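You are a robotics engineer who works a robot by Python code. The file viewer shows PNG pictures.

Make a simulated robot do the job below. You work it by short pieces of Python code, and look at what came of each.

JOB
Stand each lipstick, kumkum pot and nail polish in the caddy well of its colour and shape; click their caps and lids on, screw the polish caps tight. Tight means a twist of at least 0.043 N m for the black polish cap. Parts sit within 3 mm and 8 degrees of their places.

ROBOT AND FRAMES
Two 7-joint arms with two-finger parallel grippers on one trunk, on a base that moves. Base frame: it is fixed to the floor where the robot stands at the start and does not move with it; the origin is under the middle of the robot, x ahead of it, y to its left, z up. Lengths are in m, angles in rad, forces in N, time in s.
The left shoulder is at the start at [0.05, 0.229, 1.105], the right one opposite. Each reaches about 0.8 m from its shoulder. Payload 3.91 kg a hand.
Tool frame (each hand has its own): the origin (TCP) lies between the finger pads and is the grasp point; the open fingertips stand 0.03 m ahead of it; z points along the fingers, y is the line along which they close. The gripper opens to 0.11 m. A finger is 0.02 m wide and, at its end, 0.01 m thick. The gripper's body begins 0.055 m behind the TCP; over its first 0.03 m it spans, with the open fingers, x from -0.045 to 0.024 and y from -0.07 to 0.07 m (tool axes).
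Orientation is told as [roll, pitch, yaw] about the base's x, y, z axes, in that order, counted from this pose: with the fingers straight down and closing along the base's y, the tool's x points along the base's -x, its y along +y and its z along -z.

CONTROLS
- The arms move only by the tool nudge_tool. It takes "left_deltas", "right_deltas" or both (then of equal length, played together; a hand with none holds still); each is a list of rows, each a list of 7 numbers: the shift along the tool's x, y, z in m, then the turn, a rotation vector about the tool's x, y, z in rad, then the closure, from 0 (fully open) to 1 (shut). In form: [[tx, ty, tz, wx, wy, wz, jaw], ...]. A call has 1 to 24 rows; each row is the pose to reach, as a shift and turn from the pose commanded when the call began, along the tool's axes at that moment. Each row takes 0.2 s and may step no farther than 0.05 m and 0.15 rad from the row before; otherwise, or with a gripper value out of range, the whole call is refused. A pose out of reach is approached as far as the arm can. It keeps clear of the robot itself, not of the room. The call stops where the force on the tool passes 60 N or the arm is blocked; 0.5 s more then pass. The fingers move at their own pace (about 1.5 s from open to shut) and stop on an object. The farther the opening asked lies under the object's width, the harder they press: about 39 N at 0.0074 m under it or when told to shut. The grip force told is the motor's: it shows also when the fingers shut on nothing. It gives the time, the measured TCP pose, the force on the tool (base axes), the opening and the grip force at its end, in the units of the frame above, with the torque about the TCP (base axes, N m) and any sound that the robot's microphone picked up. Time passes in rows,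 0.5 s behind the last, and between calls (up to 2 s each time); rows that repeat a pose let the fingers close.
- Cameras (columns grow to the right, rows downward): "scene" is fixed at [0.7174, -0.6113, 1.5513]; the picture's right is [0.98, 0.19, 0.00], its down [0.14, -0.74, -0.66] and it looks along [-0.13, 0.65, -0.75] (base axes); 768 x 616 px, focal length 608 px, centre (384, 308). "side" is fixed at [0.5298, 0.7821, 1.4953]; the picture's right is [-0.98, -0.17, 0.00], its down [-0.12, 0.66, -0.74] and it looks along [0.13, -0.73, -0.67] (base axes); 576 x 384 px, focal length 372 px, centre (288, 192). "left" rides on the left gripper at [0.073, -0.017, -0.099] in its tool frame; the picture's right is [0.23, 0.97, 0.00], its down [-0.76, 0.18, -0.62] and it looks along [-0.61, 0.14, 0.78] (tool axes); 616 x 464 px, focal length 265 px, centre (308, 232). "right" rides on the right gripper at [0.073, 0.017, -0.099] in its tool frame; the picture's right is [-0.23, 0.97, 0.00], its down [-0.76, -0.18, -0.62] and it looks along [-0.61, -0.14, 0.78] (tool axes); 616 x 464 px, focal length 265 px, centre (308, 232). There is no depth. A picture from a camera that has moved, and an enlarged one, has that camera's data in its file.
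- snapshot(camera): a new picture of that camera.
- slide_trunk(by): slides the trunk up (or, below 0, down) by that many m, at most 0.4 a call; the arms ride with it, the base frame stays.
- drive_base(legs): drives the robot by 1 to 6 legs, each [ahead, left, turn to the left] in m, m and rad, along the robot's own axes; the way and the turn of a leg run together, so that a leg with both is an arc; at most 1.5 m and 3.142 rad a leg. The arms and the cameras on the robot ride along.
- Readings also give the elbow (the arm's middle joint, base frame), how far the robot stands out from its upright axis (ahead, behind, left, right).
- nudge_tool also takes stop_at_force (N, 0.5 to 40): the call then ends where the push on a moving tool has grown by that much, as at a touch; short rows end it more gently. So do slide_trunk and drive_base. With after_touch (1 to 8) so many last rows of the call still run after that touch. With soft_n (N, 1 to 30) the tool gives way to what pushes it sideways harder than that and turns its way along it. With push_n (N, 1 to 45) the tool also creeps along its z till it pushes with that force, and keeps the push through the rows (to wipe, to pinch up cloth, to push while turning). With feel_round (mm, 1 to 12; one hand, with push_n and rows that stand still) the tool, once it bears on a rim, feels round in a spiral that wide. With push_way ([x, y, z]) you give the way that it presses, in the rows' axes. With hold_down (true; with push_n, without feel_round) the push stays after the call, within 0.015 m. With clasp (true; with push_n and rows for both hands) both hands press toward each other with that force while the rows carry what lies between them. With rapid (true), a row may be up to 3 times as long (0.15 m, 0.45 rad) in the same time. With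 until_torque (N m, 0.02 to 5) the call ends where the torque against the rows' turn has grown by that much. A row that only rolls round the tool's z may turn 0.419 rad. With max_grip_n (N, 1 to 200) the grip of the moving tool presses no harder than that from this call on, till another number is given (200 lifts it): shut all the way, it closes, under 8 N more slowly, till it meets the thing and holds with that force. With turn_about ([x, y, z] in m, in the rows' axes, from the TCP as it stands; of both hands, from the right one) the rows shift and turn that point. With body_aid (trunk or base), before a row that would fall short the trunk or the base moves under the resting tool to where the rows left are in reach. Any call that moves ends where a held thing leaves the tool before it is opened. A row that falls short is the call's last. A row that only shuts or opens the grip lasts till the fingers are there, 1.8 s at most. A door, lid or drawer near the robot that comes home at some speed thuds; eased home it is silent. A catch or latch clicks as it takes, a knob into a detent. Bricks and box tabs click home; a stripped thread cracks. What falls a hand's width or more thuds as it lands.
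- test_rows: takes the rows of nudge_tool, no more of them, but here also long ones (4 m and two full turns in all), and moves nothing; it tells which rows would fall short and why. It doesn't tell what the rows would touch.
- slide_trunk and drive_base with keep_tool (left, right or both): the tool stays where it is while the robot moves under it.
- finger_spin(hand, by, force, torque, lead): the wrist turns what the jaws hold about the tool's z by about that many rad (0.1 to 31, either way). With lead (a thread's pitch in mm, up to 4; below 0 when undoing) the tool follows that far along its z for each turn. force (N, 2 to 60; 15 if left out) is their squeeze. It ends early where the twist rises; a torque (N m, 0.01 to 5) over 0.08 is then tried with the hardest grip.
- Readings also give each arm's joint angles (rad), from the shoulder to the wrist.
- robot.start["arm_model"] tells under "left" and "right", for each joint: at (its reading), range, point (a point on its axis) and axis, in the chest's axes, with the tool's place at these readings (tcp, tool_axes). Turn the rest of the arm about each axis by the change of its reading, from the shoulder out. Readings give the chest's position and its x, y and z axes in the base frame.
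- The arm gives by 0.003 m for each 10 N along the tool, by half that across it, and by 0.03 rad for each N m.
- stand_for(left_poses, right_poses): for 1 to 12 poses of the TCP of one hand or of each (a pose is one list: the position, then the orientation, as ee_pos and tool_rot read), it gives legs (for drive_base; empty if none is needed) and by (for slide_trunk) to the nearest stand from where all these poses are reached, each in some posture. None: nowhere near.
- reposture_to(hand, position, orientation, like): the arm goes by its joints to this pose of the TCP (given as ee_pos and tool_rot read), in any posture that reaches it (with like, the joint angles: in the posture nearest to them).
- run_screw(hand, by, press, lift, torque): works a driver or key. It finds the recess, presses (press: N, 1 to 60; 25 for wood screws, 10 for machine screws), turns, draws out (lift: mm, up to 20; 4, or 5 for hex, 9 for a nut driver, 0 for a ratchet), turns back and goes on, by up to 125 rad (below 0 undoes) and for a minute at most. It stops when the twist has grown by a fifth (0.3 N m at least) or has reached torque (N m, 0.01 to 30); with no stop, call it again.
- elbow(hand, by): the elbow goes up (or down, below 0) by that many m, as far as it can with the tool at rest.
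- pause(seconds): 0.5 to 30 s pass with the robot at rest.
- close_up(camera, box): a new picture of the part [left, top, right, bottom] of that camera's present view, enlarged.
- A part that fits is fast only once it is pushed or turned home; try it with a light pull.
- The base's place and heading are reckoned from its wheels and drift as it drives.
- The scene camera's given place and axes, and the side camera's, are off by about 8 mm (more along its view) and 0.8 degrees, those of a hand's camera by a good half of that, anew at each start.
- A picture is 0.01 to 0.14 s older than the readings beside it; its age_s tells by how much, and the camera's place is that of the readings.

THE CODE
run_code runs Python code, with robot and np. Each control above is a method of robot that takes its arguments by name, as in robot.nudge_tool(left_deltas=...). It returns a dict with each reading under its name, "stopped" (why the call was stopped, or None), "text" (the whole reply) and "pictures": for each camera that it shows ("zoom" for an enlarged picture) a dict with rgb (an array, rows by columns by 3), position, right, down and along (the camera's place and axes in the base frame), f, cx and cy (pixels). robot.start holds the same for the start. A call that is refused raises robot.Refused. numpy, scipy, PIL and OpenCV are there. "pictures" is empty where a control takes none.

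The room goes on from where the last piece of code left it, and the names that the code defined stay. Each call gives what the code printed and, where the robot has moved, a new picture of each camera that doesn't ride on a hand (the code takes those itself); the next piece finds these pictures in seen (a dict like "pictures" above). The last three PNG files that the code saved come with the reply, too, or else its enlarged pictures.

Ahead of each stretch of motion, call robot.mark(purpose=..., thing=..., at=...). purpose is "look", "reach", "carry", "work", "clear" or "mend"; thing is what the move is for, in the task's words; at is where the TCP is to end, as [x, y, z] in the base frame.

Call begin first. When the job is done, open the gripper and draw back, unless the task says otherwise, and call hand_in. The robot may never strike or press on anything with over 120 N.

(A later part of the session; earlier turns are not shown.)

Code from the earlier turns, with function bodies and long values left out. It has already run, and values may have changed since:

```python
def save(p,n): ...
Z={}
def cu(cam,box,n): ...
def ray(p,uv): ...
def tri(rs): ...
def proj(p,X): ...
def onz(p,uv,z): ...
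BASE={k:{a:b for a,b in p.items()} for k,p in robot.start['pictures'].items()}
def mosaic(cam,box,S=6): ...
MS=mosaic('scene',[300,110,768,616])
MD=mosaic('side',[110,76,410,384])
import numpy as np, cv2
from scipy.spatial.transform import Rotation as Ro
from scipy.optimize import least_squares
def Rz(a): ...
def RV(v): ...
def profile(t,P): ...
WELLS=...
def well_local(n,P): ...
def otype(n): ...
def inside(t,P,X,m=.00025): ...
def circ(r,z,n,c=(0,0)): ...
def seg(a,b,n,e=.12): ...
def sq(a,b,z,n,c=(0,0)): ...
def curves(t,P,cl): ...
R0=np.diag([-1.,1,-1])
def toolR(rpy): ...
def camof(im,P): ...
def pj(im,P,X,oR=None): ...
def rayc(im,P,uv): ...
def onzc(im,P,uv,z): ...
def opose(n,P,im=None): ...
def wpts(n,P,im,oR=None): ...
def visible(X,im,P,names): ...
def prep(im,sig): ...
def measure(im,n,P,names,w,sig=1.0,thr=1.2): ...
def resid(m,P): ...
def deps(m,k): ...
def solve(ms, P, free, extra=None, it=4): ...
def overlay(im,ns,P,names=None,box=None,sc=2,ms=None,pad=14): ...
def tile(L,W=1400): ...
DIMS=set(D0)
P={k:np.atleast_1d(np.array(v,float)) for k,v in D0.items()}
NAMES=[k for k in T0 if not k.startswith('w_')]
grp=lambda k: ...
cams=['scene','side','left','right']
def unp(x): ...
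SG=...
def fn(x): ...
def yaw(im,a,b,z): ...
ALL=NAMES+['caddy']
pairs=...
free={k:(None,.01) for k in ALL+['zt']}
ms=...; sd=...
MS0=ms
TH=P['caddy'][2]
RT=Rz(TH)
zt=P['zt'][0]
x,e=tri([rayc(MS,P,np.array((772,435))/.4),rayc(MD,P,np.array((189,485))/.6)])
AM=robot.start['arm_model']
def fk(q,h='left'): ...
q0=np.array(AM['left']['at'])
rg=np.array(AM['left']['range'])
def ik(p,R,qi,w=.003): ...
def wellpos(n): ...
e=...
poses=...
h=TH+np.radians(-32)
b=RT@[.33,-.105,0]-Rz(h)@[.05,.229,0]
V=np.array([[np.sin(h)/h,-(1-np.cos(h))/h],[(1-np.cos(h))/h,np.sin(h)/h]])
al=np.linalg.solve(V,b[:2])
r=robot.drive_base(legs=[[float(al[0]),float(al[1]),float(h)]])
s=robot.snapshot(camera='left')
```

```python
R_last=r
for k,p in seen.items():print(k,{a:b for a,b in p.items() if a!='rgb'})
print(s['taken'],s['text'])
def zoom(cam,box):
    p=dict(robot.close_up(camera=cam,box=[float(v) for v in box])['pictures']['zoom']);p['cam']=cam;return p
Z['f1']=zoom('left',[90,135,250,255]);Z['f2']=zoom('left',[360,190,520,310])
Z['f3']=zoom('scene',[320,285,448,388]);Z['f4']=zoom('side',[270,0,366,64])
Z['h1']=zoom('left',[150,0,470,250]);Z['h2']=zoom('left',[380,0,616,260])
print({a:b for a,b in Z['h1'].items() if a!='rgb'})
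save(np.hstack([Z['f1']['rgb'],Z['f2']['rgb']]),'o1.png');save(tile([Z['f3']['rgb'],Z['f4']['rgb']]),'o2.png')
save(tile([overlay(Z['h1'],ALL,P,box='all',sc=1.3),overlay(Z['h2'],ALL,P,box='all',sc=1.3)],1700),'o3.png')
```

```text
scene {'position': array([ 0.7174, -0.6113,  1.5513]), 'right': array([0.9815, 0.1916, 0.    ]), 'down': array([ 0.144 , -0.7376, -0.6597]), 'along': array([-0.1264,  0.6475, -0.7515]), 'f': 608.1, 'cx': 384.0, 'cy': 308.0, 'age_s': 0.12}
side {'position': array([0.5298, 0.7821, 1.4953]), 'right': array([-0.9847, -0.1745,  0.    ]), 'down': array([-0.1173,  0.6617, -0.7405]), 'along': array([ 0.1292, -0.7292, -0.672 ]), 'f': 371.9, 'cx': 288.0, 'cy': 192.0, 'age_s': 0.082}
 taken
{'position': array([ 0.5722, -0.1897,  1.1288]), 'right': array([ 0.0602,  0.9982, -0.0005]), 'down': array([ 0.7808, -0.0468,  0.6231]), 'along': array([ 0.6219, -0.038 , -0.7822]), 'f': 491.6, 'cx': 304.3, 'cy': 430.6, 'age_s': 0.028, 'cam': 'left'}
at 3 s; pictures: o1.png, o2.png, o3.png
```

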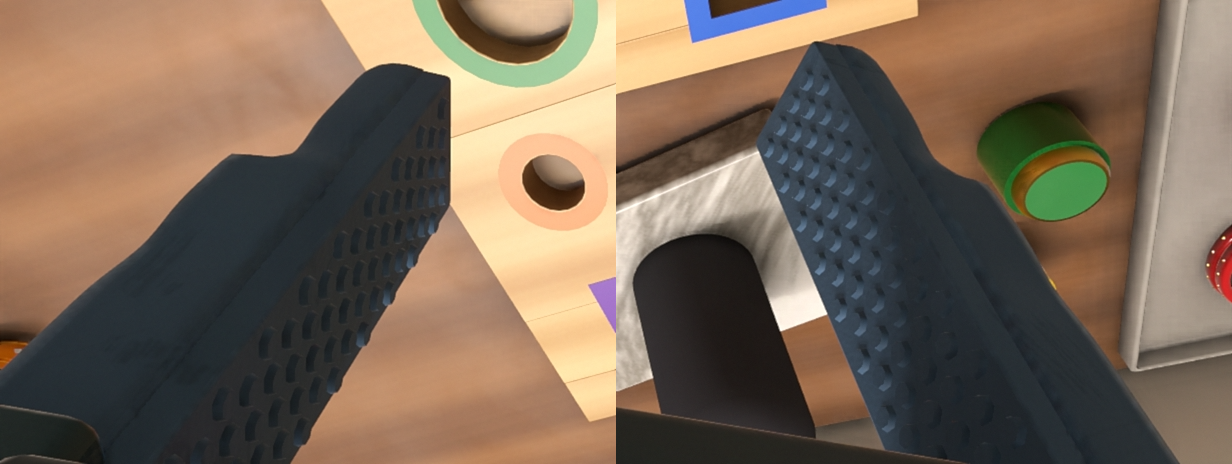

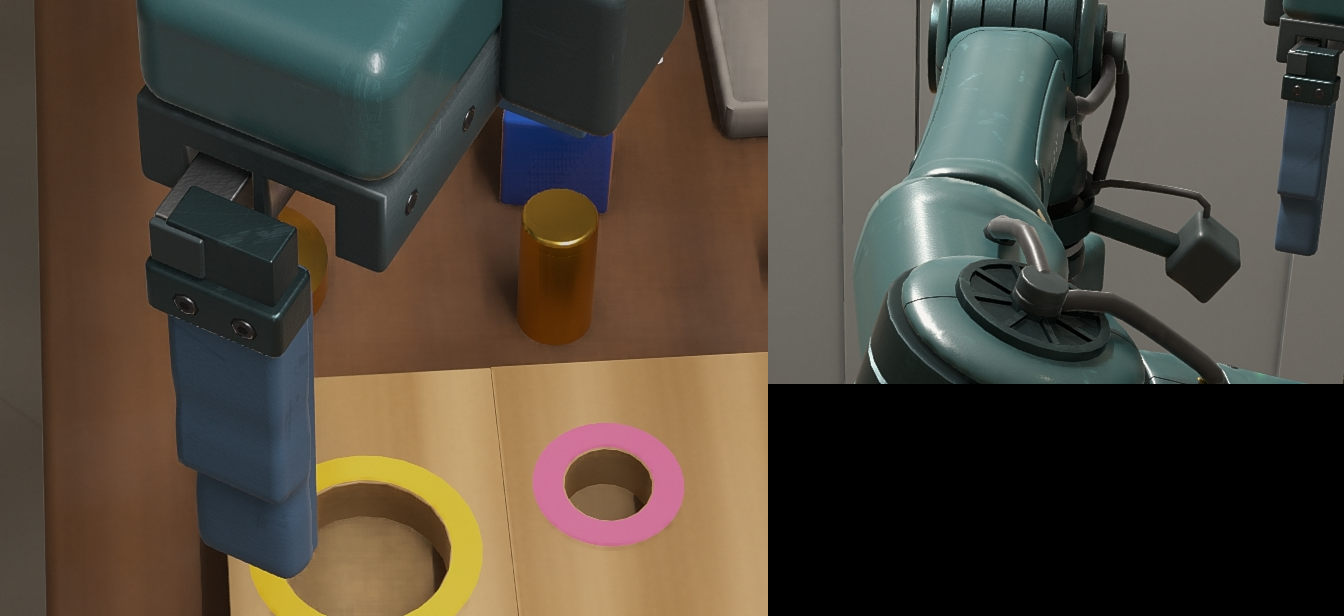

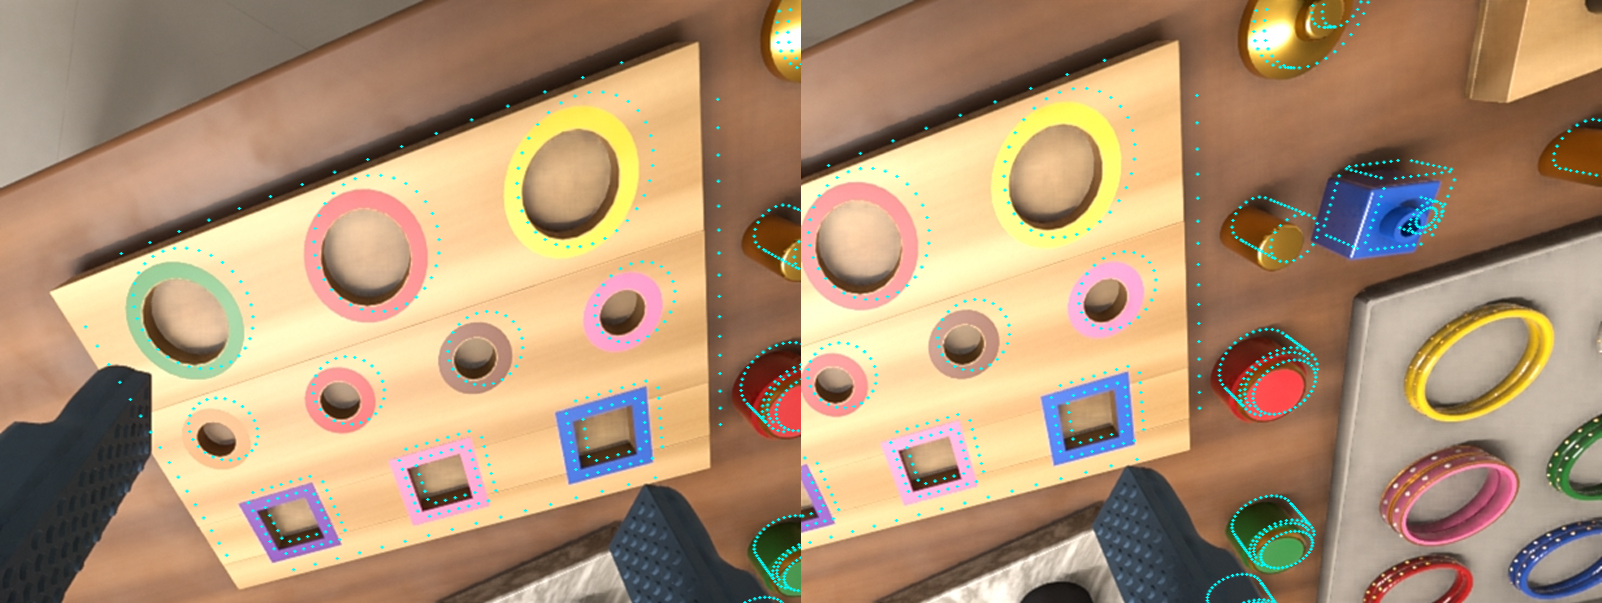

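```python
lib2=r'''
_al=np.array([-.6068,.1425,.782]);_al/=np.linalg.norm(_al);_ri=np.array([_al[1],-_al[0],0]);_ri/=np.linalg.norm(_ri)
MR=np.c_[_ri,np.cross(_al,_ri),_al];MP=np.array([.073,-.0171,-.099]);OC=np.array([.65,0,.8])
def to_w(p,R,P,k='odo'):
    Q=RV(P[k][3:]);return Q@(p-OC)+OC+P[k][:3],Q@R
def to_r(p,R,P,k='odo'):
    Q=RV(P[k][3:]);return Q.T@(p-OC-P[k][:3])+OC,Q.T@R
def toolof(im,P):
    p,R=im['tool']
    if im.get('odo'):p,R=to_w(p,R,P,im['odo'])
    if im.get('own') in P:
        c=P[im['own']];p=p+c[:3];R=RV(c[3:])@R
    return p,R
def camof(im,P):
    if im['cam']=='left':
        p,Q=toolof(im,P);o=p+Q@MP;R=Q@MR
    else:R=np.c_[im['right'],im['down'],im['along']];o=np.array(im['position'],float)
    c=P['cam_'+im['cam']]
    return o+R@c[:3],R@RV(c[3:])
def opose(n,P,im=None):
    q=P[n];t=otype(n)
    if n.endswith('@'):
        p,Q=toolof(im,P);Rl=Q@R0
        return p+Rl@q[:3],Rl@RV([q[3],q[4],0])@Rz(q[5])
    if len(q)==6:return q[:3].copy(),RV([q[3],q[4],0])@Rz(q[5])
    z=P['zt'][0]+(P['rack_h'][0] if t=='bk' else P['cd_h'][0] if t=='caddy' else 0)
    return np.array([q[0],q[1],z]),Rz(q[2] if len(q)>2 else 0)
def deps(m,k):
    n=m['n'];t=otype(n);im=m['im']
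    if k in(im.get('own'),im.get('odo')):return im['cam']=='left' or n.endswith('@')
    return k in(n,'cam_'+im['cam'],'zt') or (k in DIMS and (k.startswith(t+'_') or (t=='caddy' and k.startswith('cd_')) or (t=='bk' and k=='rack_h')))
def boxpts(x,y,z):return np.array([[a,b,c] for a in x for b in y for c in z])
def handmask(im,P,grow=5):
    H,W=im['rgb'].shape[:2];m=np.zeros((H,W),np.uint8);p,R=toolof(im,P);g=im['open']/2;B=[]
    for s in(1,-1):
        B+=[boxpts((-.0105,.0105),(s*g,s*(g+.011)),(-.04,.0305)),boxpts((-.0115,.0115),(s*g,s*(g+.017)),(-.04,.008)),boxpts((-.014,.014),(s*g,s*(g+.02)),(-.07,-.036))]
    B.append(boxpts((-.024,.024),(-.055,.055),(-.075,-.054)))
    if im['cam']!='left':B+=[boxpts((-.028,.028),(-.058,.058),(-.12,-.07)),boxpts((-.047,.04),(-.04,.04),(-.2,-.075)),boxpts((.06,.10),(-.04,0),(-.125,-.085))]
    for b in B:
        uv=pj(im,P,b@R.T+p);cv2.fillConvexPoly(m,cv2.convexHull(np.clip(uv,-2e4,2e4).astype(np.int32)),1)
    return cv2.dilate(m,np.ones((2*grow+1,)*2,np.uint8))>0
'''
exec(lib2);open('lib2.py','w').write(lib2)
def tool_est(r,pic=None,v=False):
    ps=[np.array(r['left_ee_pos'])];Rs=[toolR(r['left_tool_rot'])]
    if pic is not None:
        Rc=np.c_[pic['right'],pic['down'],pic['along']]@MR.T;Rs.append(Rc);ps.append(pic['position']-Rc@MP)
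    a,b,_=fk(r['left_joint angles']);C=np.array(r['chest axes']).T
    if v:print('tool est',np.array(ps+[C@a+r['chest position']]),np.array([Ro.from_matrix(x@R0).as_euler('xyz') for x in Rs+[C@b]]))
    return np.mean(ps,0),Ro.from_matrix(Rs).mean().as_matrix()
P['odo']=np.zeros(6);P['v0']=np.zeros(6);P['v1']=np.zeros(6)
t0=tool_est(robot.start,Z['l1'],True);t1=tool_est(R_last,Z['h1'],True)
for n in('l1','l2'):Z[n].update(tool=t0,own='v0',open=.11)
for n in('f1','f2','f3','h1','h2'):Z[n].update(tool=t1,own='v1',odo='odo',open=.11)
P['fin']=np.array([.01,.0005,.03])
FP=[(Z['f1'],(1,-1),(450.5,77.5)),(Z['f1'],(-1,-1),(450.5,207.5)),(Z['f2'],(1,1),(201,42)),(Z['f2'],(-1,1),(141,148)),(Z['f3'],(-1,-1),(318,545))]
def fres(P):
    o=[]
    for im,(sx,sy),uv in FP:
        p,R=toolof(im,P);f=P['fin'];o.append((pj(im,P,p+R@[sx*f[0],sy*(im['open']/2+f[1]),f[2]])-uv)/1.5)
    return np.ravel(o)
print(fres(P))
wp={'w_yellow':(570,181),'w_red':(366,256),'w_green':(185,321),'w_lpink':(622,312),'w_lorange':(216,439),'w_blue':(604,436),'w_purple':(290,523)}
OWN=(np.zeros(6),np.r_[[.0005]*3,[.0008]*3]);ODO=(np.zeros(6),np.r_[.01,.01,.0003,.0003,.0003,.02])
solve([],P,{'odo':ODO},lambda P:np.ravel([pj(Z['h1'],P,wellpos(n))-np.array(uv)/1.3 for n,uv in wp.items()]));print(P['odo'])
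for n in('h1','h2'):Z[n]['mask']=handmask(Z[n],P)
pairs1=[(Z['h1'],'caddy')]+[(Z['h2'],n) for n in('caddy','capD','po_blue','pot_red','pot_green','lid3')]
free.update(odo=ODO,v0=OWN,v1=OWN,fin=(np.array([.01,.0005,.03]),np.array([.001,.0007,.0005])))
for w in(4,3,2):
    ms1=[measure(im,n,P,ALL,w) for im,n in pairs1];sd=solve(MS0+ms1,P,free,fres,it=2)
    print(w,np.median(abs(np.concatenate([resid(m,P) for m in ms1]))))
for k in ['cam_'+c for c in cams]+['odo','v0','v1','fin','zt','cd_lay','caddy','cd_dim']:print(k,P[k],sd[k])
print(fres(P))
```

```text
tool est [[0.3888 0.1517 1.0293]
 [0.388  0.1504 1.0292]
 [0.3889 0.1498 1.0285]] [[ 0.      0.      0.002 ]
 [ 0.0011  0.0009 -0.0001]
 [ 0.0006 -0.0004  0.0011]]
tool est [[ 0.6484 -0.1939  1.0305]
 [ 0.647  -0.1943  1.0298]
 [ 0.6478 -0.1929  1.0281]] [[ 0.001  -0.001  -0.291 ]
 [-0.0006  0.0002 -0.2909]
 [ 0.0006 -0.0002 -0.29  ]]
[ -9.0316 -18.85    -8.5529 -15.4384  -9.6765 -17.7477  -9.2117 -16.2062   7.4698  24.7763]
[-0.0033  0.0053 -0.0001  0.      0.     -0.0057]
4 0.2628275094114737
3 0.22587440634275707
2 0.22604589343272383
cam_scene [ 0.0016  0.0077  0.0008 -0.0004  0.0032  0.0008] [0.0015 0.0011 0.0032 0.0002 0.0011 0.0012]
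cam_side [ 0.0006 -0.0028  0.0082  0.0023 -0.002   0.0004] [0.0014 0.0007 0.0027 0.0003 0.0012 0.0011]
cam_left [-0.0014 -0.001   0.002   0.0018 -0.0001 -0.0092] [0.0002 0.0004 0.0007 0.0009 0.0012 0.0012]
cam_right [-0.0018 -0.0047 -0.0049  0.0013  0.0013 -0.0058] [0.0013 0.0011 0.001  0.0017 0.0016 0.0014]
odo [-0.0025  0.0056 -0.0001 -0.      0.     -0.0046] [0.0012 0.0014 0.0003 0.0003 0.0003 0.0012]
v0 [ 0.0001  0.0001  0.0005  0.0005 -0.0001 -0.    ] [0.0005 0.0005 0.0004 0.0007 0.0007 0.0008]
v1 [-0.      0.     -0.0004 -0.0004  0.0003 -0.    ] [0.0005 0.0005 0.0004 0.0007 0.0007 0.0008]
fin [0.0098 0.0007 0.0299] [0.0001 0.0002 0.0005]
zt [0.781] [0.001]
cd_lay [-0.0656 -0.0039  0.0618  0.0946  0.0737] [0.0002 0.     0.0002 0.0003 0.0003]
caddy [ 0.7077 -0.1882  0.2603] [0.0013 0.0013 0.0016]
cd_dim [0.0994 0.1493] [0.0003 0.0005]
[-0.0471 -0.1511 -0.4809  0.2972 -0.1275  0.0328  0.1974 -0.9457  0.8101 -0.3571]
at 3 s; pictures: none, as the robot has not moved
```

```python
lib3=r'''
from scipy.spatial.transform import Slerp
S={'r':None,'cmd':None,'open':.11,'nv':2,'view':None}
def jaw(o):return float(np.clip(1-o/.11,0,1))
def cmdw():return to_w(*S['cmd'],P)
def yawof(R):return Ro.from_matrix(R@R0).as_euler('xyz')[2]
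def rows_of(poses):
    p0,Q0=S['cmd'];rows=[]
    for p,R,o in poses:
        p,R=to_r(np.asarray(p,float),R,P)
        rows.append([float(v) for v in np.r_[(p-p0)@Q0,Ro.from_matrix(Q0.T@R).as_rotvec(),jaw(o)]])
    return rows
KNOWN=('clock','left_','right_','trunk','robot x','stands','chest')
def brief(r):
    p,R=to_w(np.array(r['left_ee_pos']),toolR(r['left_tool_rot']),P)
    print('t',r['clock'],'p',p,'err',np.round((p-cmdw()[0])*1e3,1),'rot',r['left_tool_rot'],'F',r['left_ft_force'],'T',r['left_torque'],'open',r['left_opening'],r['left_grasp_force'],'| stop:',r['stopped'])
    print('   q',r['left_joint angles'],'chest',r['chest position'],[l for l in r['text'].split('\n') if not l.startswith(KNOWN) or l.split(':')[0] not in robot.start])
def after(r,reset=False):
    S['r']=r;S['view']=None
    if reset:
        p,R=tool_est(r,r['pictures'].get('left'));S['cmd']=(p,R)
    brief(r);return r
def run(poses,**kw):
    for i in range(0,len(poses),24):
        ch=poses[i:i+24];r=robot.nudge_tool(left_deltas=rows_of(ch),**kw)
        S['cmd']=to_r(np.asarray(ch[-1][0],float),ch[-1][1],P);S['open']=ch[-1][2]
        after(r,bool(r['stopped']) or 'push_n' in kw or 'soft_n' in kw)
        if r['stopped']:break
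    return r
def shoulder():
    r=S['r'];return np.array(r['chest position'])+np.array(r['chest axes']).T@[.05,.229,0]
def path(p1,R1,o1=None,z0=None,z1=None,zt=None,start=None,vmax=.24,acc=.45,rmin=.29):
    """up to z0 straight, over at zt, straight down from z1"""
    p0,Q0=start or cmdw();p1=np.asarray(p1,float);o0=S['open'];o1=o0 if o1 is None else o1
    z0=max(p0[2],z0 or 0);z1=max(p1[2],z1 or 0);d=p1[:2]-p0[:2];L=np.linalg.norm(d)
    s=(1-np.cos(np.linspace(0,np.pi,600)))/2;xy=p0[:2]+s[:,None]*d
    sh=shoulder()[:2];nn=np.array([d[1],-d[0]])/max(L,1e-9);nn*=np.sign(nn@(p0[:2]-sh))
    rm=min(rmin,np.linalg.norm(p0[:2]-sh),np.linalg.norm(p1[:2]-sh))-.002
    for bow in np.arange(0,.2,.005):
        c=xy+nn*bow*(4*s*(1-s))[:,None]
        if np.linalg.norm(c-sh,axis=1).min()>=rm:break
    if zt is None:z=z1+(z0-z1)*(1-s)**.6
    else:
        e=min(.5,.06/max(L,1e-6));q=lambda x:np.sqrt(np.clip(1-(1-np.clip(x/e,0,1))**2,0,1))
        z=zt+(z0-zt)*(1-q(s))+(z1-zt)*(1-q(1-s))
    X=np.c_[c,z];a=np.linspace(p0,X[0],40)[:-1];b=np.linspace(X[-1],p1,40)[1:]
    X=np.vstack([a,X,b]);s=np.r_[np.zeros(39),s,np.ones(39)]
    k=np.r_[True,np.linalg.norm(np.diff(X,axis=0),axis=1)>1e-9];X=X[k];s=s[k]
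    ang=np.linalg.norm(Ro.from_matrix(Q0.T@R1).as_rotvec())
    dl=np.linalg.norm(np.diff(X,axis=0),axis=1);l=np.r_[0,np.cumsum(dl)];lm=(l[1:]+l[:-1])/2
    vert=abs(np.diff(X[:,2]))/dl
    v=np.minimum.reduce([vmax-(vmax-min(vmax,.14))*vert**2,np.sqrt(2*acc*lm),np.sqrt(2*acc*.6*(l[-1]-lm)),.72*dl/np.maximum(ang*np.diff(s),1e-12)])
    t=np.r_[0,np.cumsum(dl/v)];n=int(np.ceil(t[-1]/.2));ts=np.arange(1,n+1)/n*t[-1]
    sl=Slerp([0,1],Ro.from_matrix([Q0,R1]));out=[]
    for u in ts:
        si=float(np.clip(np.interp(u,t,s),0,1))
        out.append((np.array([np.interp(u,t,X[:,i]) for i in range(3)]),sl(si).as_matrix(),o1 if si>.15 else o0))
    return out
def line(p1,R1=None,o=None,n=3,start=None,lat=None):
    p0,Q0=start or cmdw();R1=Q0 if R1 is None else R1;o=S['open'] if o is None else o;p1=np.asarray(p1,float)
    sl=Slerp([0,1],Ro.from_matrix([Q0,R1]));out=[]
    for i in range(1,n+1):
        s=(1-np.cos(np.pi*i/n))/2;s2=s if lat is None else min(1,i/lat)
        out.append((p0+(p1-p0)*[s2,s2,s],sl(s2).as_matrix(),o))
    return out
def mark(pu,th,p):robot.mark(purpose=pu,thing=th,at=[float(v) for v in to_r(np.asarray(p,float),np.eye(3),P)[0]])
def shot(cam,X,half):
    """enlarged picture round world point X, half = half height in m"""
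    if S['view'] is None:
        pic=S['r']['pictures'].get('left') or robot.snapshot(camera='left')['pictures']['left']
        k='v%d'%S['nv'];S['nv']+=1;P[k]=np.zeros(6)
        S['view']=dict(tool=tool_est(S['r'],pic),own=k,odo='odo',open=S['r']['left_opening'])
    b=dict(BASE[cam]);b.update(S['view'],cam=cam);H,W=b['rgb'].shape[:2]
    if half is None:box=[0,0,W,H]
    else:
        o,R=camof(b,P);uv=pj(b,P,X);hh=float(np.clip(b['f']*half/((X-o)@R[:,2]),H/12,H/2));hw=hh*W/H
        uv=np.clip(uv,[hw,hh],[W-hw,H-hh]);box=[uv[0]-hw,uv[1]-hh,uv[0]+hw,uv[1]+hh]
    im=zoom(cam,box);im.update(S['view']);im['mask']=handmask(im,P);return im
def fit(pairs,free,ws=(10,6,3,2),names=None,extra=None):
    for w in ws:
        ms=[measure(im,n,P,names or ALL,w) for im,n in pairs];sd=solve(ms,P,free,extra,it=2)
    print('  fit',[(m['im']['cam'],m['n'],int(m['v'].sum()),round(float(np.median(abs(resid(m,P)))),2) if m['v'].any() else None) for m in ms])
    return ms,sd
'''
exec(lib3);open('lib3.py','w').write(lib3)
S['r']=R_last;S['cmd']=(np.array([.6477,-.1937,1.0295]),toolR([0,0,-.2905]))
TH=P['caddy'][2];RT=Rz(TH);zt=P['zt'][0]
ps=path([*P['ls_red'],.895],toolR([0,0,TH+np.pi/2]),.040)
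print(len(ps));print(np.array([np.r_[p@RT,yawof(R),o] for p,R,o in ps]))
t=robot.test_rows(left_deltas=rows_of(ps));print(t['text'],t.keys())
```

```text
19
[[ 0.5769 -0.3394  1.0284 -0.2693  0.11  ]
 [ 0.5845 -0.3151  1.0254 -0.1925  0.11  ]
 [ 0.5953 -0.275   1.0205 -0.0656  0.11  ]
 [ 0.605  -0.2309  1.0148  0.0743  0.04  ]
 [ 0.6123 -0.1871  1.009   0.2142  0.04  ]
 [ 0.6171 -0.1435  1.003   0.3541  0.04  ]
 [ 0.6196 -0.1     0.9967  0.4941  0.04  ]
 [ 0.6196 -0.0568  0.9902  0.634   0.04  ]
 [ 0.6172 -0.0138  0.9834  0.7739  0.04  ]
 [ 0.6123  0.0291  0.9761  0.9138  0.04  ]
 [ 0.6051  0.0717  0.9685  1.0538  0.04  ]
 [ 0.5955  0.1142  0.9602  1.1937  0.04  ]
 [ 0.5834  0.1564  0.9512  1.3336  0.04  ]
 [ 0.5689  0.1984  0.9411  1.4732  0.04  ]
 [ 0.5528  0.2384  0.9298  1.607   0.04  ]
 [ 0.5386  0.2698  0.9188  1.7122  0.04  ]
 [ 0.5281  0.2912  0.9086  1.7842  0.04  ]
 [ 0.5221  0.3027  0.8998  1.823   0.04  ]
 [ 0.5209  0.3051  0.895   1.8311  0.04  ]]
every row is in reach dict_keys(['stopped', 'text', 'every row is in reach', 'pictures'])
at 3 s; pictures: scene, side
```

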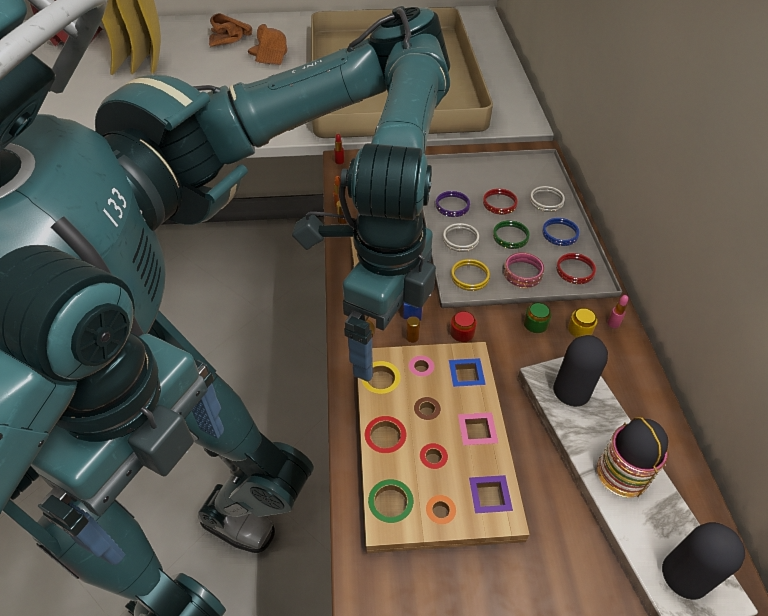

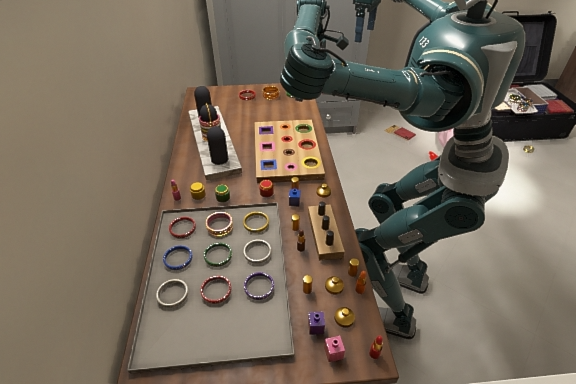

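```python
mark('reach','red lipstick',[*P['ls_red'],zt+.048])
r=run(ps);print(r['pictures'].keys())
X=np.r_[P['ls_red'],zt+.035]
a=shot('left',X,.05);b=shot('left',X,.14);c=shot('scene',X+[0,0,.02],.05)
save(tile([overlay(i,ALL,P,box='all',sc=1) for i in(a,b,c)],1400),'o1.png')
```

```text
t 6.9 p [0.427  0.4305 0.8957] err [2.2 1.6 0.7] rot [-0.002, 0.003, 1.841] F [0.2, 0.5, 0.7] T [0.03, -0.01, 0.01] open 0.0402 0.1 | stop: None
   q [1.604, 2.47, -1.63, 1.604, -1.595, 1.534, -1.876] chest [0.233, -0.2256, 1.1056] ["left joints allow a turn about the tool's z of: [1.047, -4.887]"]
dict_keys([])
at 7 s; pictures: scene, side, o1.png
```

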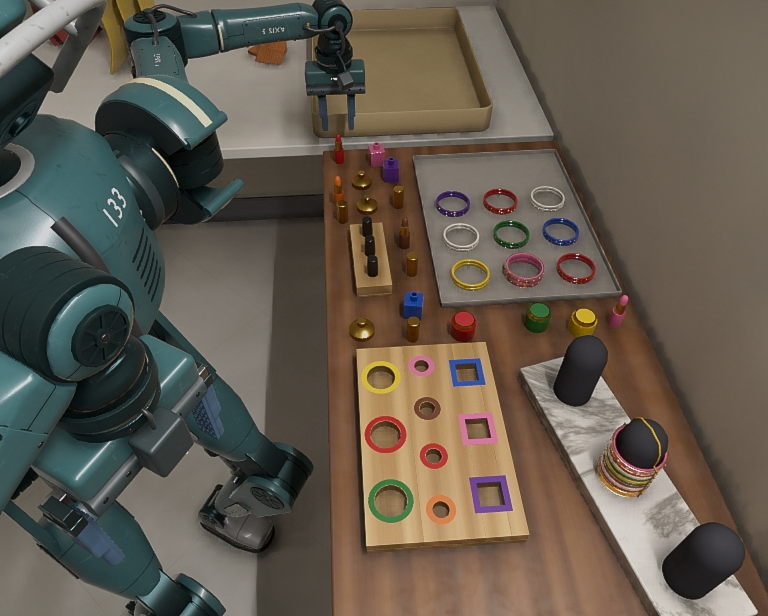

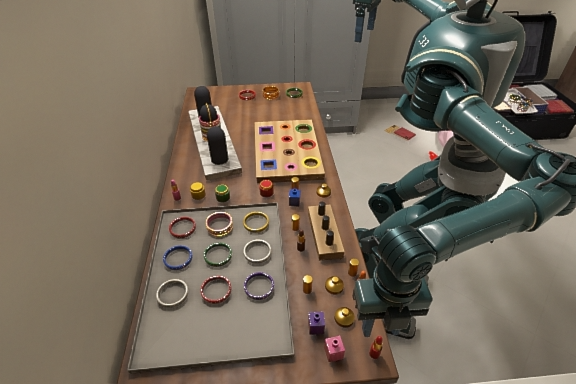

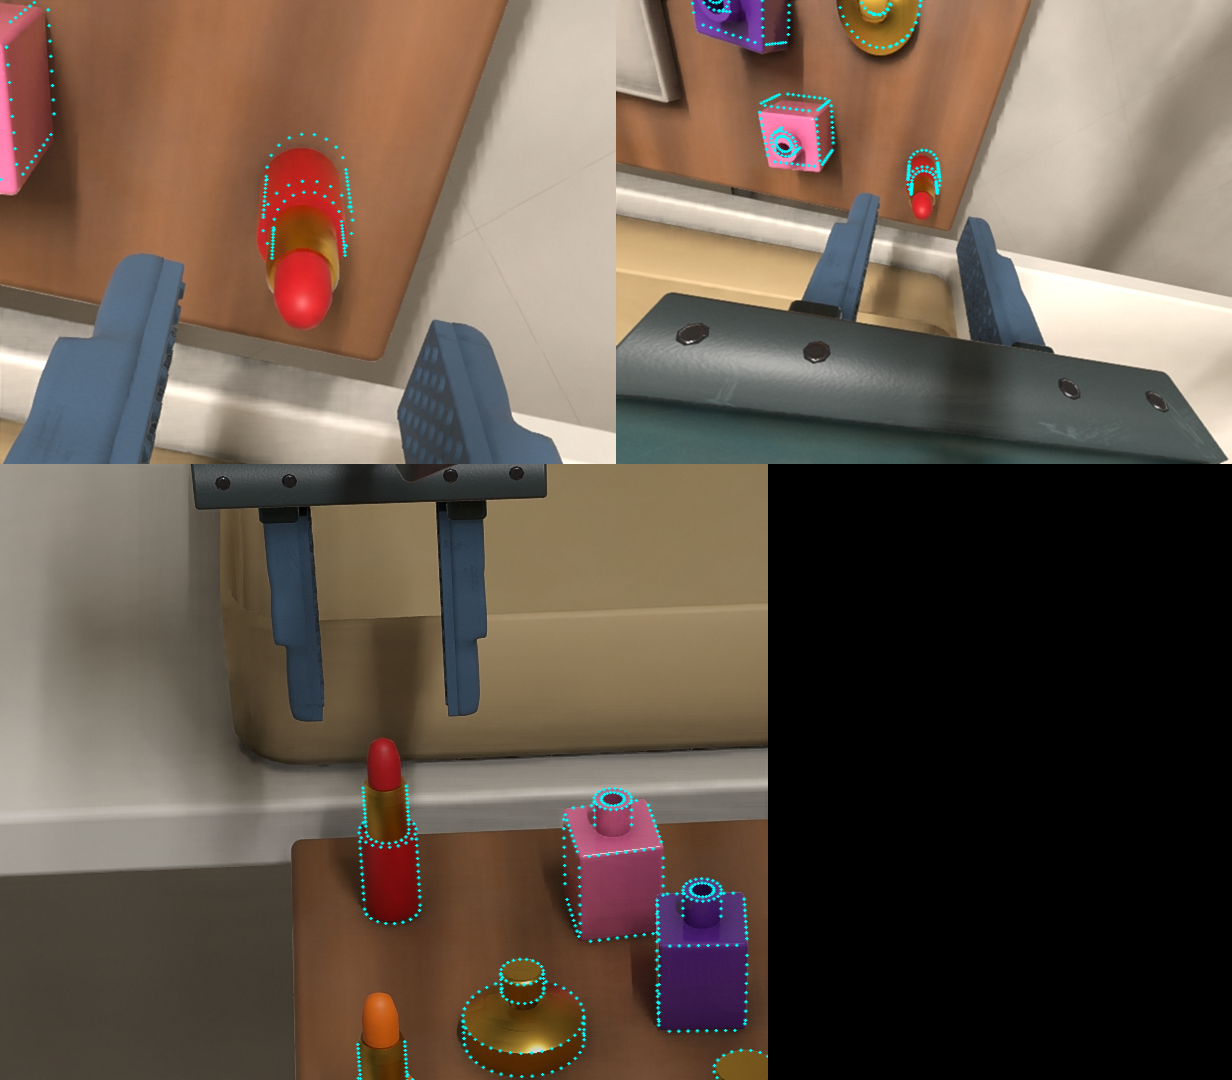

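```python
d=shot('left',np.r_[P['lid1'],zt+.02]+RT@[0.01,.02,0],.085)
FP+=[(a,(1,-1),(181.5,263)),(a,(1,1),(433,321)),(a,(-1,1),(398,415)),(c,(1,1),(323,721-464)),(c,(1,-1),(448,716-464))]
pairs2=[(a,'ls_red')]+[(d,n) for n in('ls_red','po_pink','po_purple','lid1')]
k=a['own'];fit(pairs2,{k:(np.zeros(6),np.r_[.004,.004,.001,.001,.001,.001])},ws=(14,10,6,4,3));print(P[k])
ms2=[measure(im,n,P,ALL,3) for im,n in pairs2]
# pull the view offset into the global scale step by step
for sg in(.004,.001,.0005):
    free[k]=(np.zeros(6),np.r_[[sg]*3,[.0008]*3]);sd=solve(MS0+ms1+ms2,P,free,fres,it=3)
ms2=[measure(im,n,P,ALL,2.5) for im,n in pairs2];sd=solve(MS0+ms1+ms2,P,free,fres,it=3)
for k in ['cam_'+c for c in cams]+['odo','v0','v1','v2','fin','zt','cd_lay','caddy','cd_dim','ls_red','ls_r','ls_h']:print(k,P[k],sd[k])
print(fres(P));print(toolof(a,P)[0],cmdw()[0])
tool_est(S['r'],a,True)
save(tile([overlay(i,ALL,P,box='all',sc=1) for i in(a,d)],1400),'o1.png')
```

```text
fit [('left', 'ls_red', 74, 0.51), ('left', 'ls_red', 76, 0.53), ('left', 'po_pink', 120, 0.28), ('left', 'po_purple', 52, 0.2), ('left', 'lid1', 51, 0.21)]
[ 0.0006 -0.0034  0.0009 -0.0009  0.0009 -0.0012]
cam_scene [ 0.0017  0.009  -0.0038 -0.0003  0.0037  0.0014] [0.0011 0.0007 0.0012 0.0002 0.0008 0.0009]
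cam_side [-0.001  -0.0026  0.0045  0.0024 -0.0015  0.0009] [0.0009 0.0007 0.001  0.0003 0.0009 0.0008]
cam_left [-0.0013 -0.0008  0.0012  0.0021 -0.0004 -0.0084] [0.0002 0.0003 0.0005 0.0008 0.0009 0.0008]
cam_right [-0.003  -0.0046 -0.0062  0.0012  0.0006 -0.0052] [0.001  0.0011 0.0008 0.0017 0.0015 0.0011]
odo [-0.0016  0.0037 -0.0001 -0.0001  0.0001 -0.005 ] [0.0007 0.0007 0.0003 0.0003 0.0003 0.001 ]
v0 [ 0.0001  0.0001  0.0004  0.0003 -0.0003  0.0001] [0.0005 0.0005 0.0004 0.0006 0.0007 0.0008]
v1 [ 0.0001  0.0001 -0.0005 -0.0007  0.0001  0.0004] [0.0005 0.0005 0.0003 0.0006 0.0007 0.0006]
v2 [-0.0001 -0.0001  0.0001 -0.0005  0.0005 -0.0006] [0.0005 0.0005 0.0003 0.0008 0.0007 0.0007]
fin [0.0099 0.001  0.0299] [0.0001 0.0001 0.0005]
zt [0.78] [0.0007]
cd_lay [-0.0659 -0.0039  0.0621  0.095   0.074 ] [0.0001 0.     0.0001 0.0001 0.0001]
caddy [ 0.7089 -0.1899  0.2595] [0.0008 0.0007 0.0012]
cd_dim [0.0999 0.1501] [0.0001 0.0002]
ls_red [0.4251 0.4304] [0.0006 0.0006]
ls_r [0.0099] [0.]
ls_h [0.0316] [0.0001]
[-0.7412 -0.0636 -1.0485  0.4172 -0.4307 -0.2586 -0.0264 -1.1652  0.982   0.2191  2.0216  0.9021  0.9622 -0.6673 -0.2317 -0.6611  0.0233 -0.696   0.9438
 -0.7481]
[0.428  0.4274 0.895 ] [0.4259 0.4271 0.895 ]
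tool est [[0.4275 0.4239 0.8958]
 [0.4278 0.4214 0.8944]
 [0.4273 0.424  0.895 ]] [[-0.002   0.003   1.841 ]
 [-0.0009  0.0054  1.838 ]
 [-0.0002  0.0033  1.8391]]
at 7 s; pictures: o1.png
```

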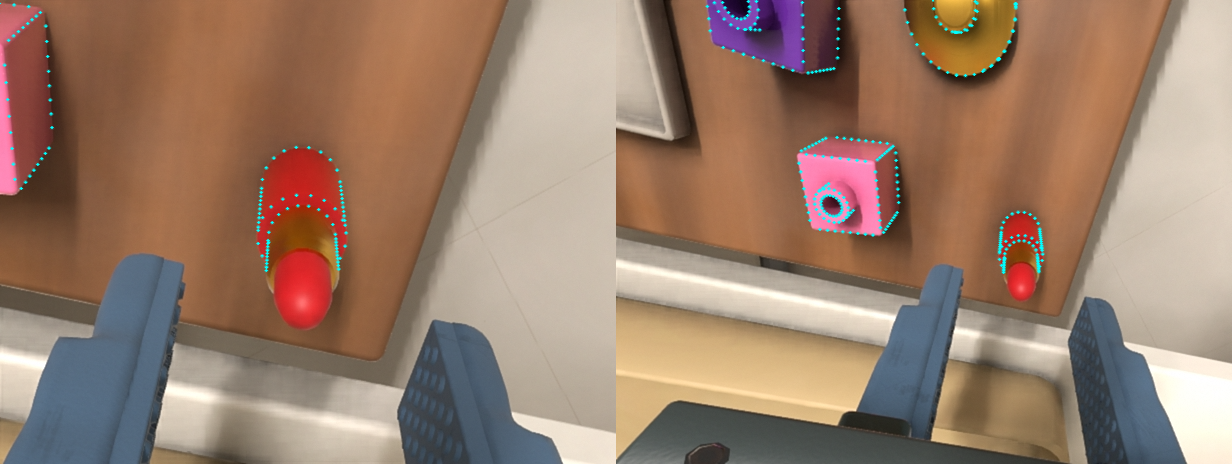

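```python
TH=P['caddy'][2];RT=Rz(TH);zt=P['zt'][0]
GM=MS0+ms1+ms2
err=toolof(a,P)[0]-cmdw()[0]
r=run(line(np.r_[P['ls_red'],zt+.048]-err,n=5,lat=2))
X=np.r_[P['ls_red'],zt+.03]
a=shot('left',X,.04);c=shot('scene',X,.05);d=shot('left',np.r_[P['lid1'],zt+.02]+RT@[0.01,.04,0],.07)
LOOSE=(np.zeros(6),np.r_[.002,.002,.001,.0008,.0008,.0008])
fit([(a,'ls_red')]+[(d,n) for n in('po_pink','po_purple','lid1')],{a['own']:LOOSE});print(P[a['own']],toolof(a,P)[0]-np.r_[P['ls_red'],zt])
tool_est(S['r'],a,True)
save(tile([overlay(i,ALL,P,box='all',sc=1) for i in(a,d,c)],1400),'o1.png')
```

```text
t 8.3 p [0.4242 0.4302 0.8286] err [1.3 0.2 0.7] rot [0.001, 0.005, 1.837] F [-0.2, 0.0, -0.4] T [0.01, 0.05, -0.06] open 0.0402 0.1 | stop: None
   q [1.686, 2.461, -1.82, 1.56, -1.656, 1.395, -1.894] chest [0.2326, -0.2259, 1.1041] ["left joints allow a turn about the tool's z of: [1.047, -5.061]"]
  fit [('left', 'ls_red', 74, 0.54), ('left', 'po_pink', 115, 0.34), ('left', 'po_purple', 23, 0.33), ('left', 'lid1', 36, 0.22)]
[-0.     -0.0006  0.001  -0.0009  0.      0.0009] [-0.0007 -0.001   0.0492]
tool est [[0.4237 0.4254 0.8288]
 [0.4241 0.4247 0.828 ]
 [0.4237 0.4256 0.8284]] [[ 0.001   0.005   1.837 ]
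 [ 0.0001  0.0027  1.8368]
 [-0.0003  0.0039  1.8389]]
at 8 s; pictures: scene, side, o1.png
```

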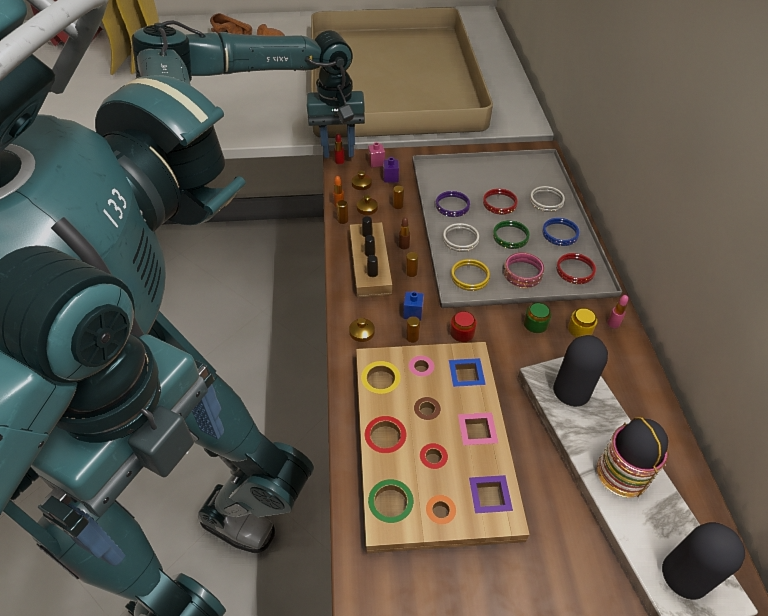

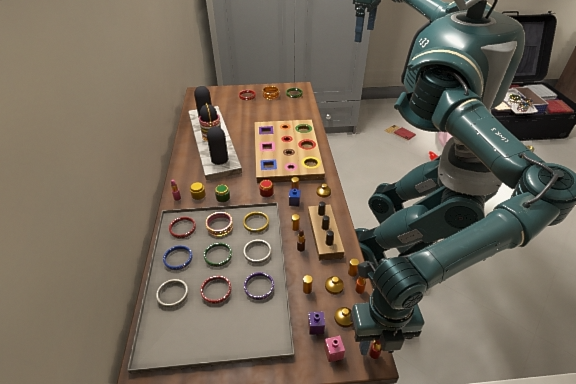

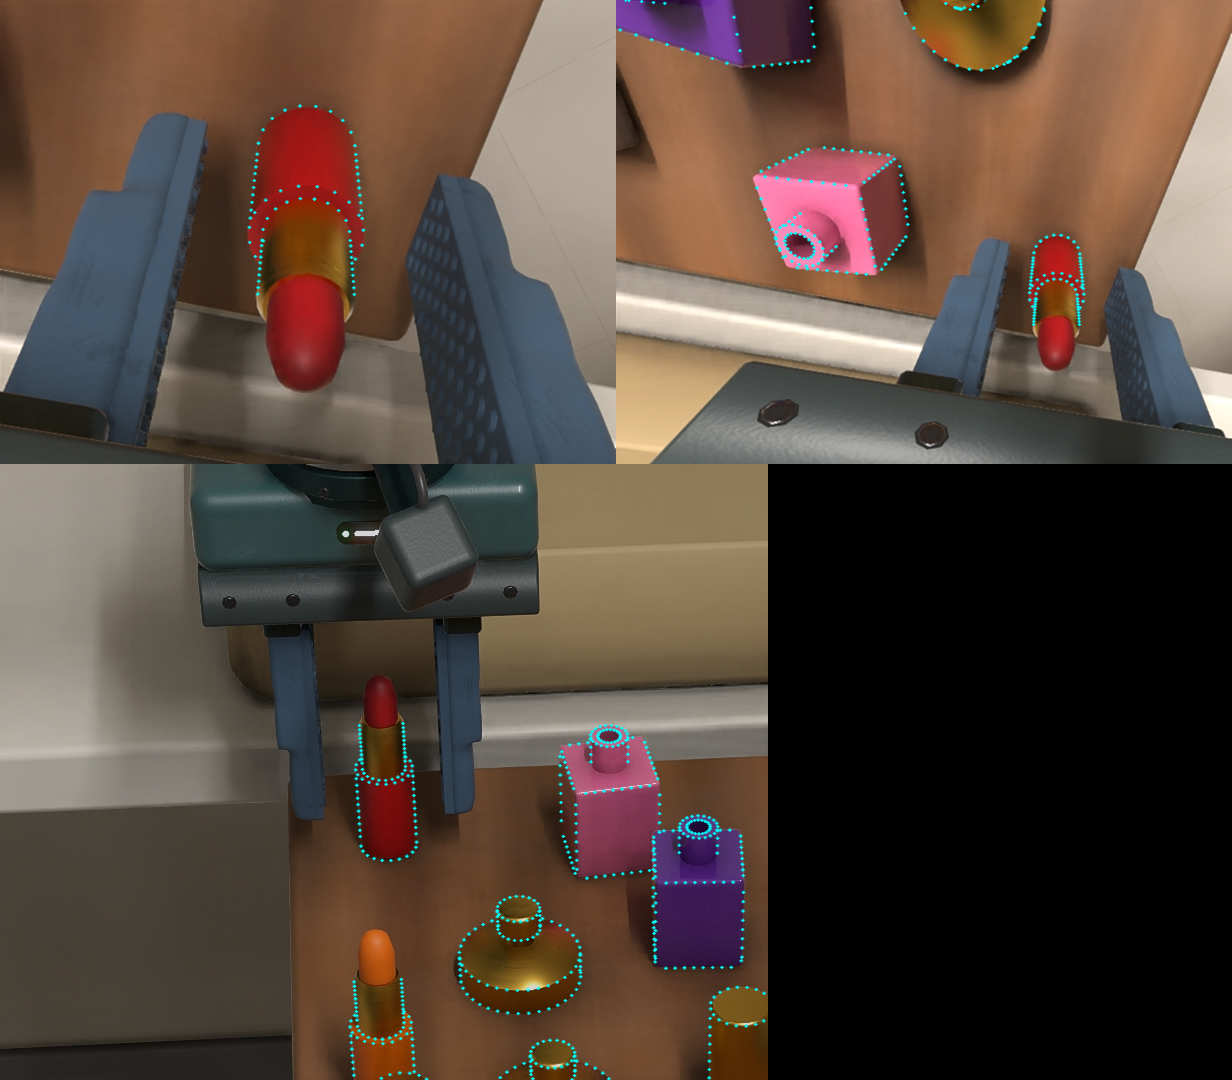

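```python
GM+= [measure(im,n,P,ALL,2.5) for im,n in [(a,'ls_red')]+[(d,n) for n in('po_pink','po_purple','lid1')]];free[a['own']]=OWN
FP+=[(c,(1,1),(324,820-464)),(c,(1,-1),(445,814.5-464))]
def grip(dp,w,f=15,dyaw=0):
    p,R=cmdw();p=p+dp;R=Rz(dyaw)@R
    return run([(p,R,min(S['open'],w+.008)),(p,R,0.)],max_grip_n=f)
def take(n,im):
    p,Q=opose(n,P);t,T=toolof(im,P);Rl=T@R0;M=Rl.T@Q
    zz=M[:,2];rv=np.cross([0,0,1],zz);rv*=np.arccos(np.clip(zz[2],-1,1))/max(np.linalg.norm(rv),1e-12)
    Y=RV(rv).T@M
    P[n+'@']=np.r_[(p-t)@Rl,rv[:2],np.arctan2(Y[1,0],Y[0,0]) if otype(n)=='po' else 0]
    ALL.remove(n);ALL.append(n+'@')
r=grip(np.array([.0007,.001,-.0005]),.02)
a=shot('left',X,.04)
fit([(a,'ls_red')],{a['own']:LOOSE});take('ls_red',a);print(P['ls_red@'])
a0=overlay(a,['ls_red@'],P,box='all',sc=1)
if .015<r['left_opening']<.022:
    R1=toolR([0,0,TH]);W=wellpos('w_lred');p1=W+[0,0,.005]-R1@R0@P['ls_red@'][:3]
    mark('carry','red lipstick',p1-[0,0,.02])
    r=run(path(p1,R1,z0=.885,z1=p1[2]+.015,zt=.925))
    a=shot('left',W+[0,0,.015],.04);d=shot('left',W+RT@[-.03,0,0],.09);c=shot('scene',W,.04);e=shot('side',W,.04)
    save(tile([a0]+[overlay(i,['caddy','ls_red@'],P,box='all',sc=1) for i in(a,d,c,e)],1400),'o1.png')
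```

```text
t 10.0 p [0.4251 0.4299 0.8269] err [ 1.5 -1.1 -0.5] rot [0.0, 0.003, 1.84] F [-0.7, -0.1, 0.2] T [-0.03, 0.02, 0.01] open 0.0192 15.0 | stop: None
   q [1.686, 2.457, -1.824, 1.553, -1.655, 1.391, -1.895] chest [0.2326, -0.2259, 1.1041] ["left joints allow a turn about the tool's z of: [1.047, -5.061]"]
  fit [('left', 'ls_red', 23, 0.36)]
[ 0.0004  0.0001 -0.0492 -0.0007 -0.003   0.    ]
t 14.9 p [ 0.7144 -0.2262  0.8585] err [ 0.1  0.6 -2.5] rot [0.003, -0.007, 0.267] F [-0.2, -0.4, 0.4] T [-0.02, 0.01, 0.0] open 0.019 14.6 | stop: None
   q [1.445, 0.621, -1.585, 1.716, -1.689, 1.501, -1.484] chest [0.2332, -0.2276, 1.1073] ["left joints allow a turn about the tool's z of: [1.396, -4.538]"]
at 15 s; pictures: scene, side, o1.png
```

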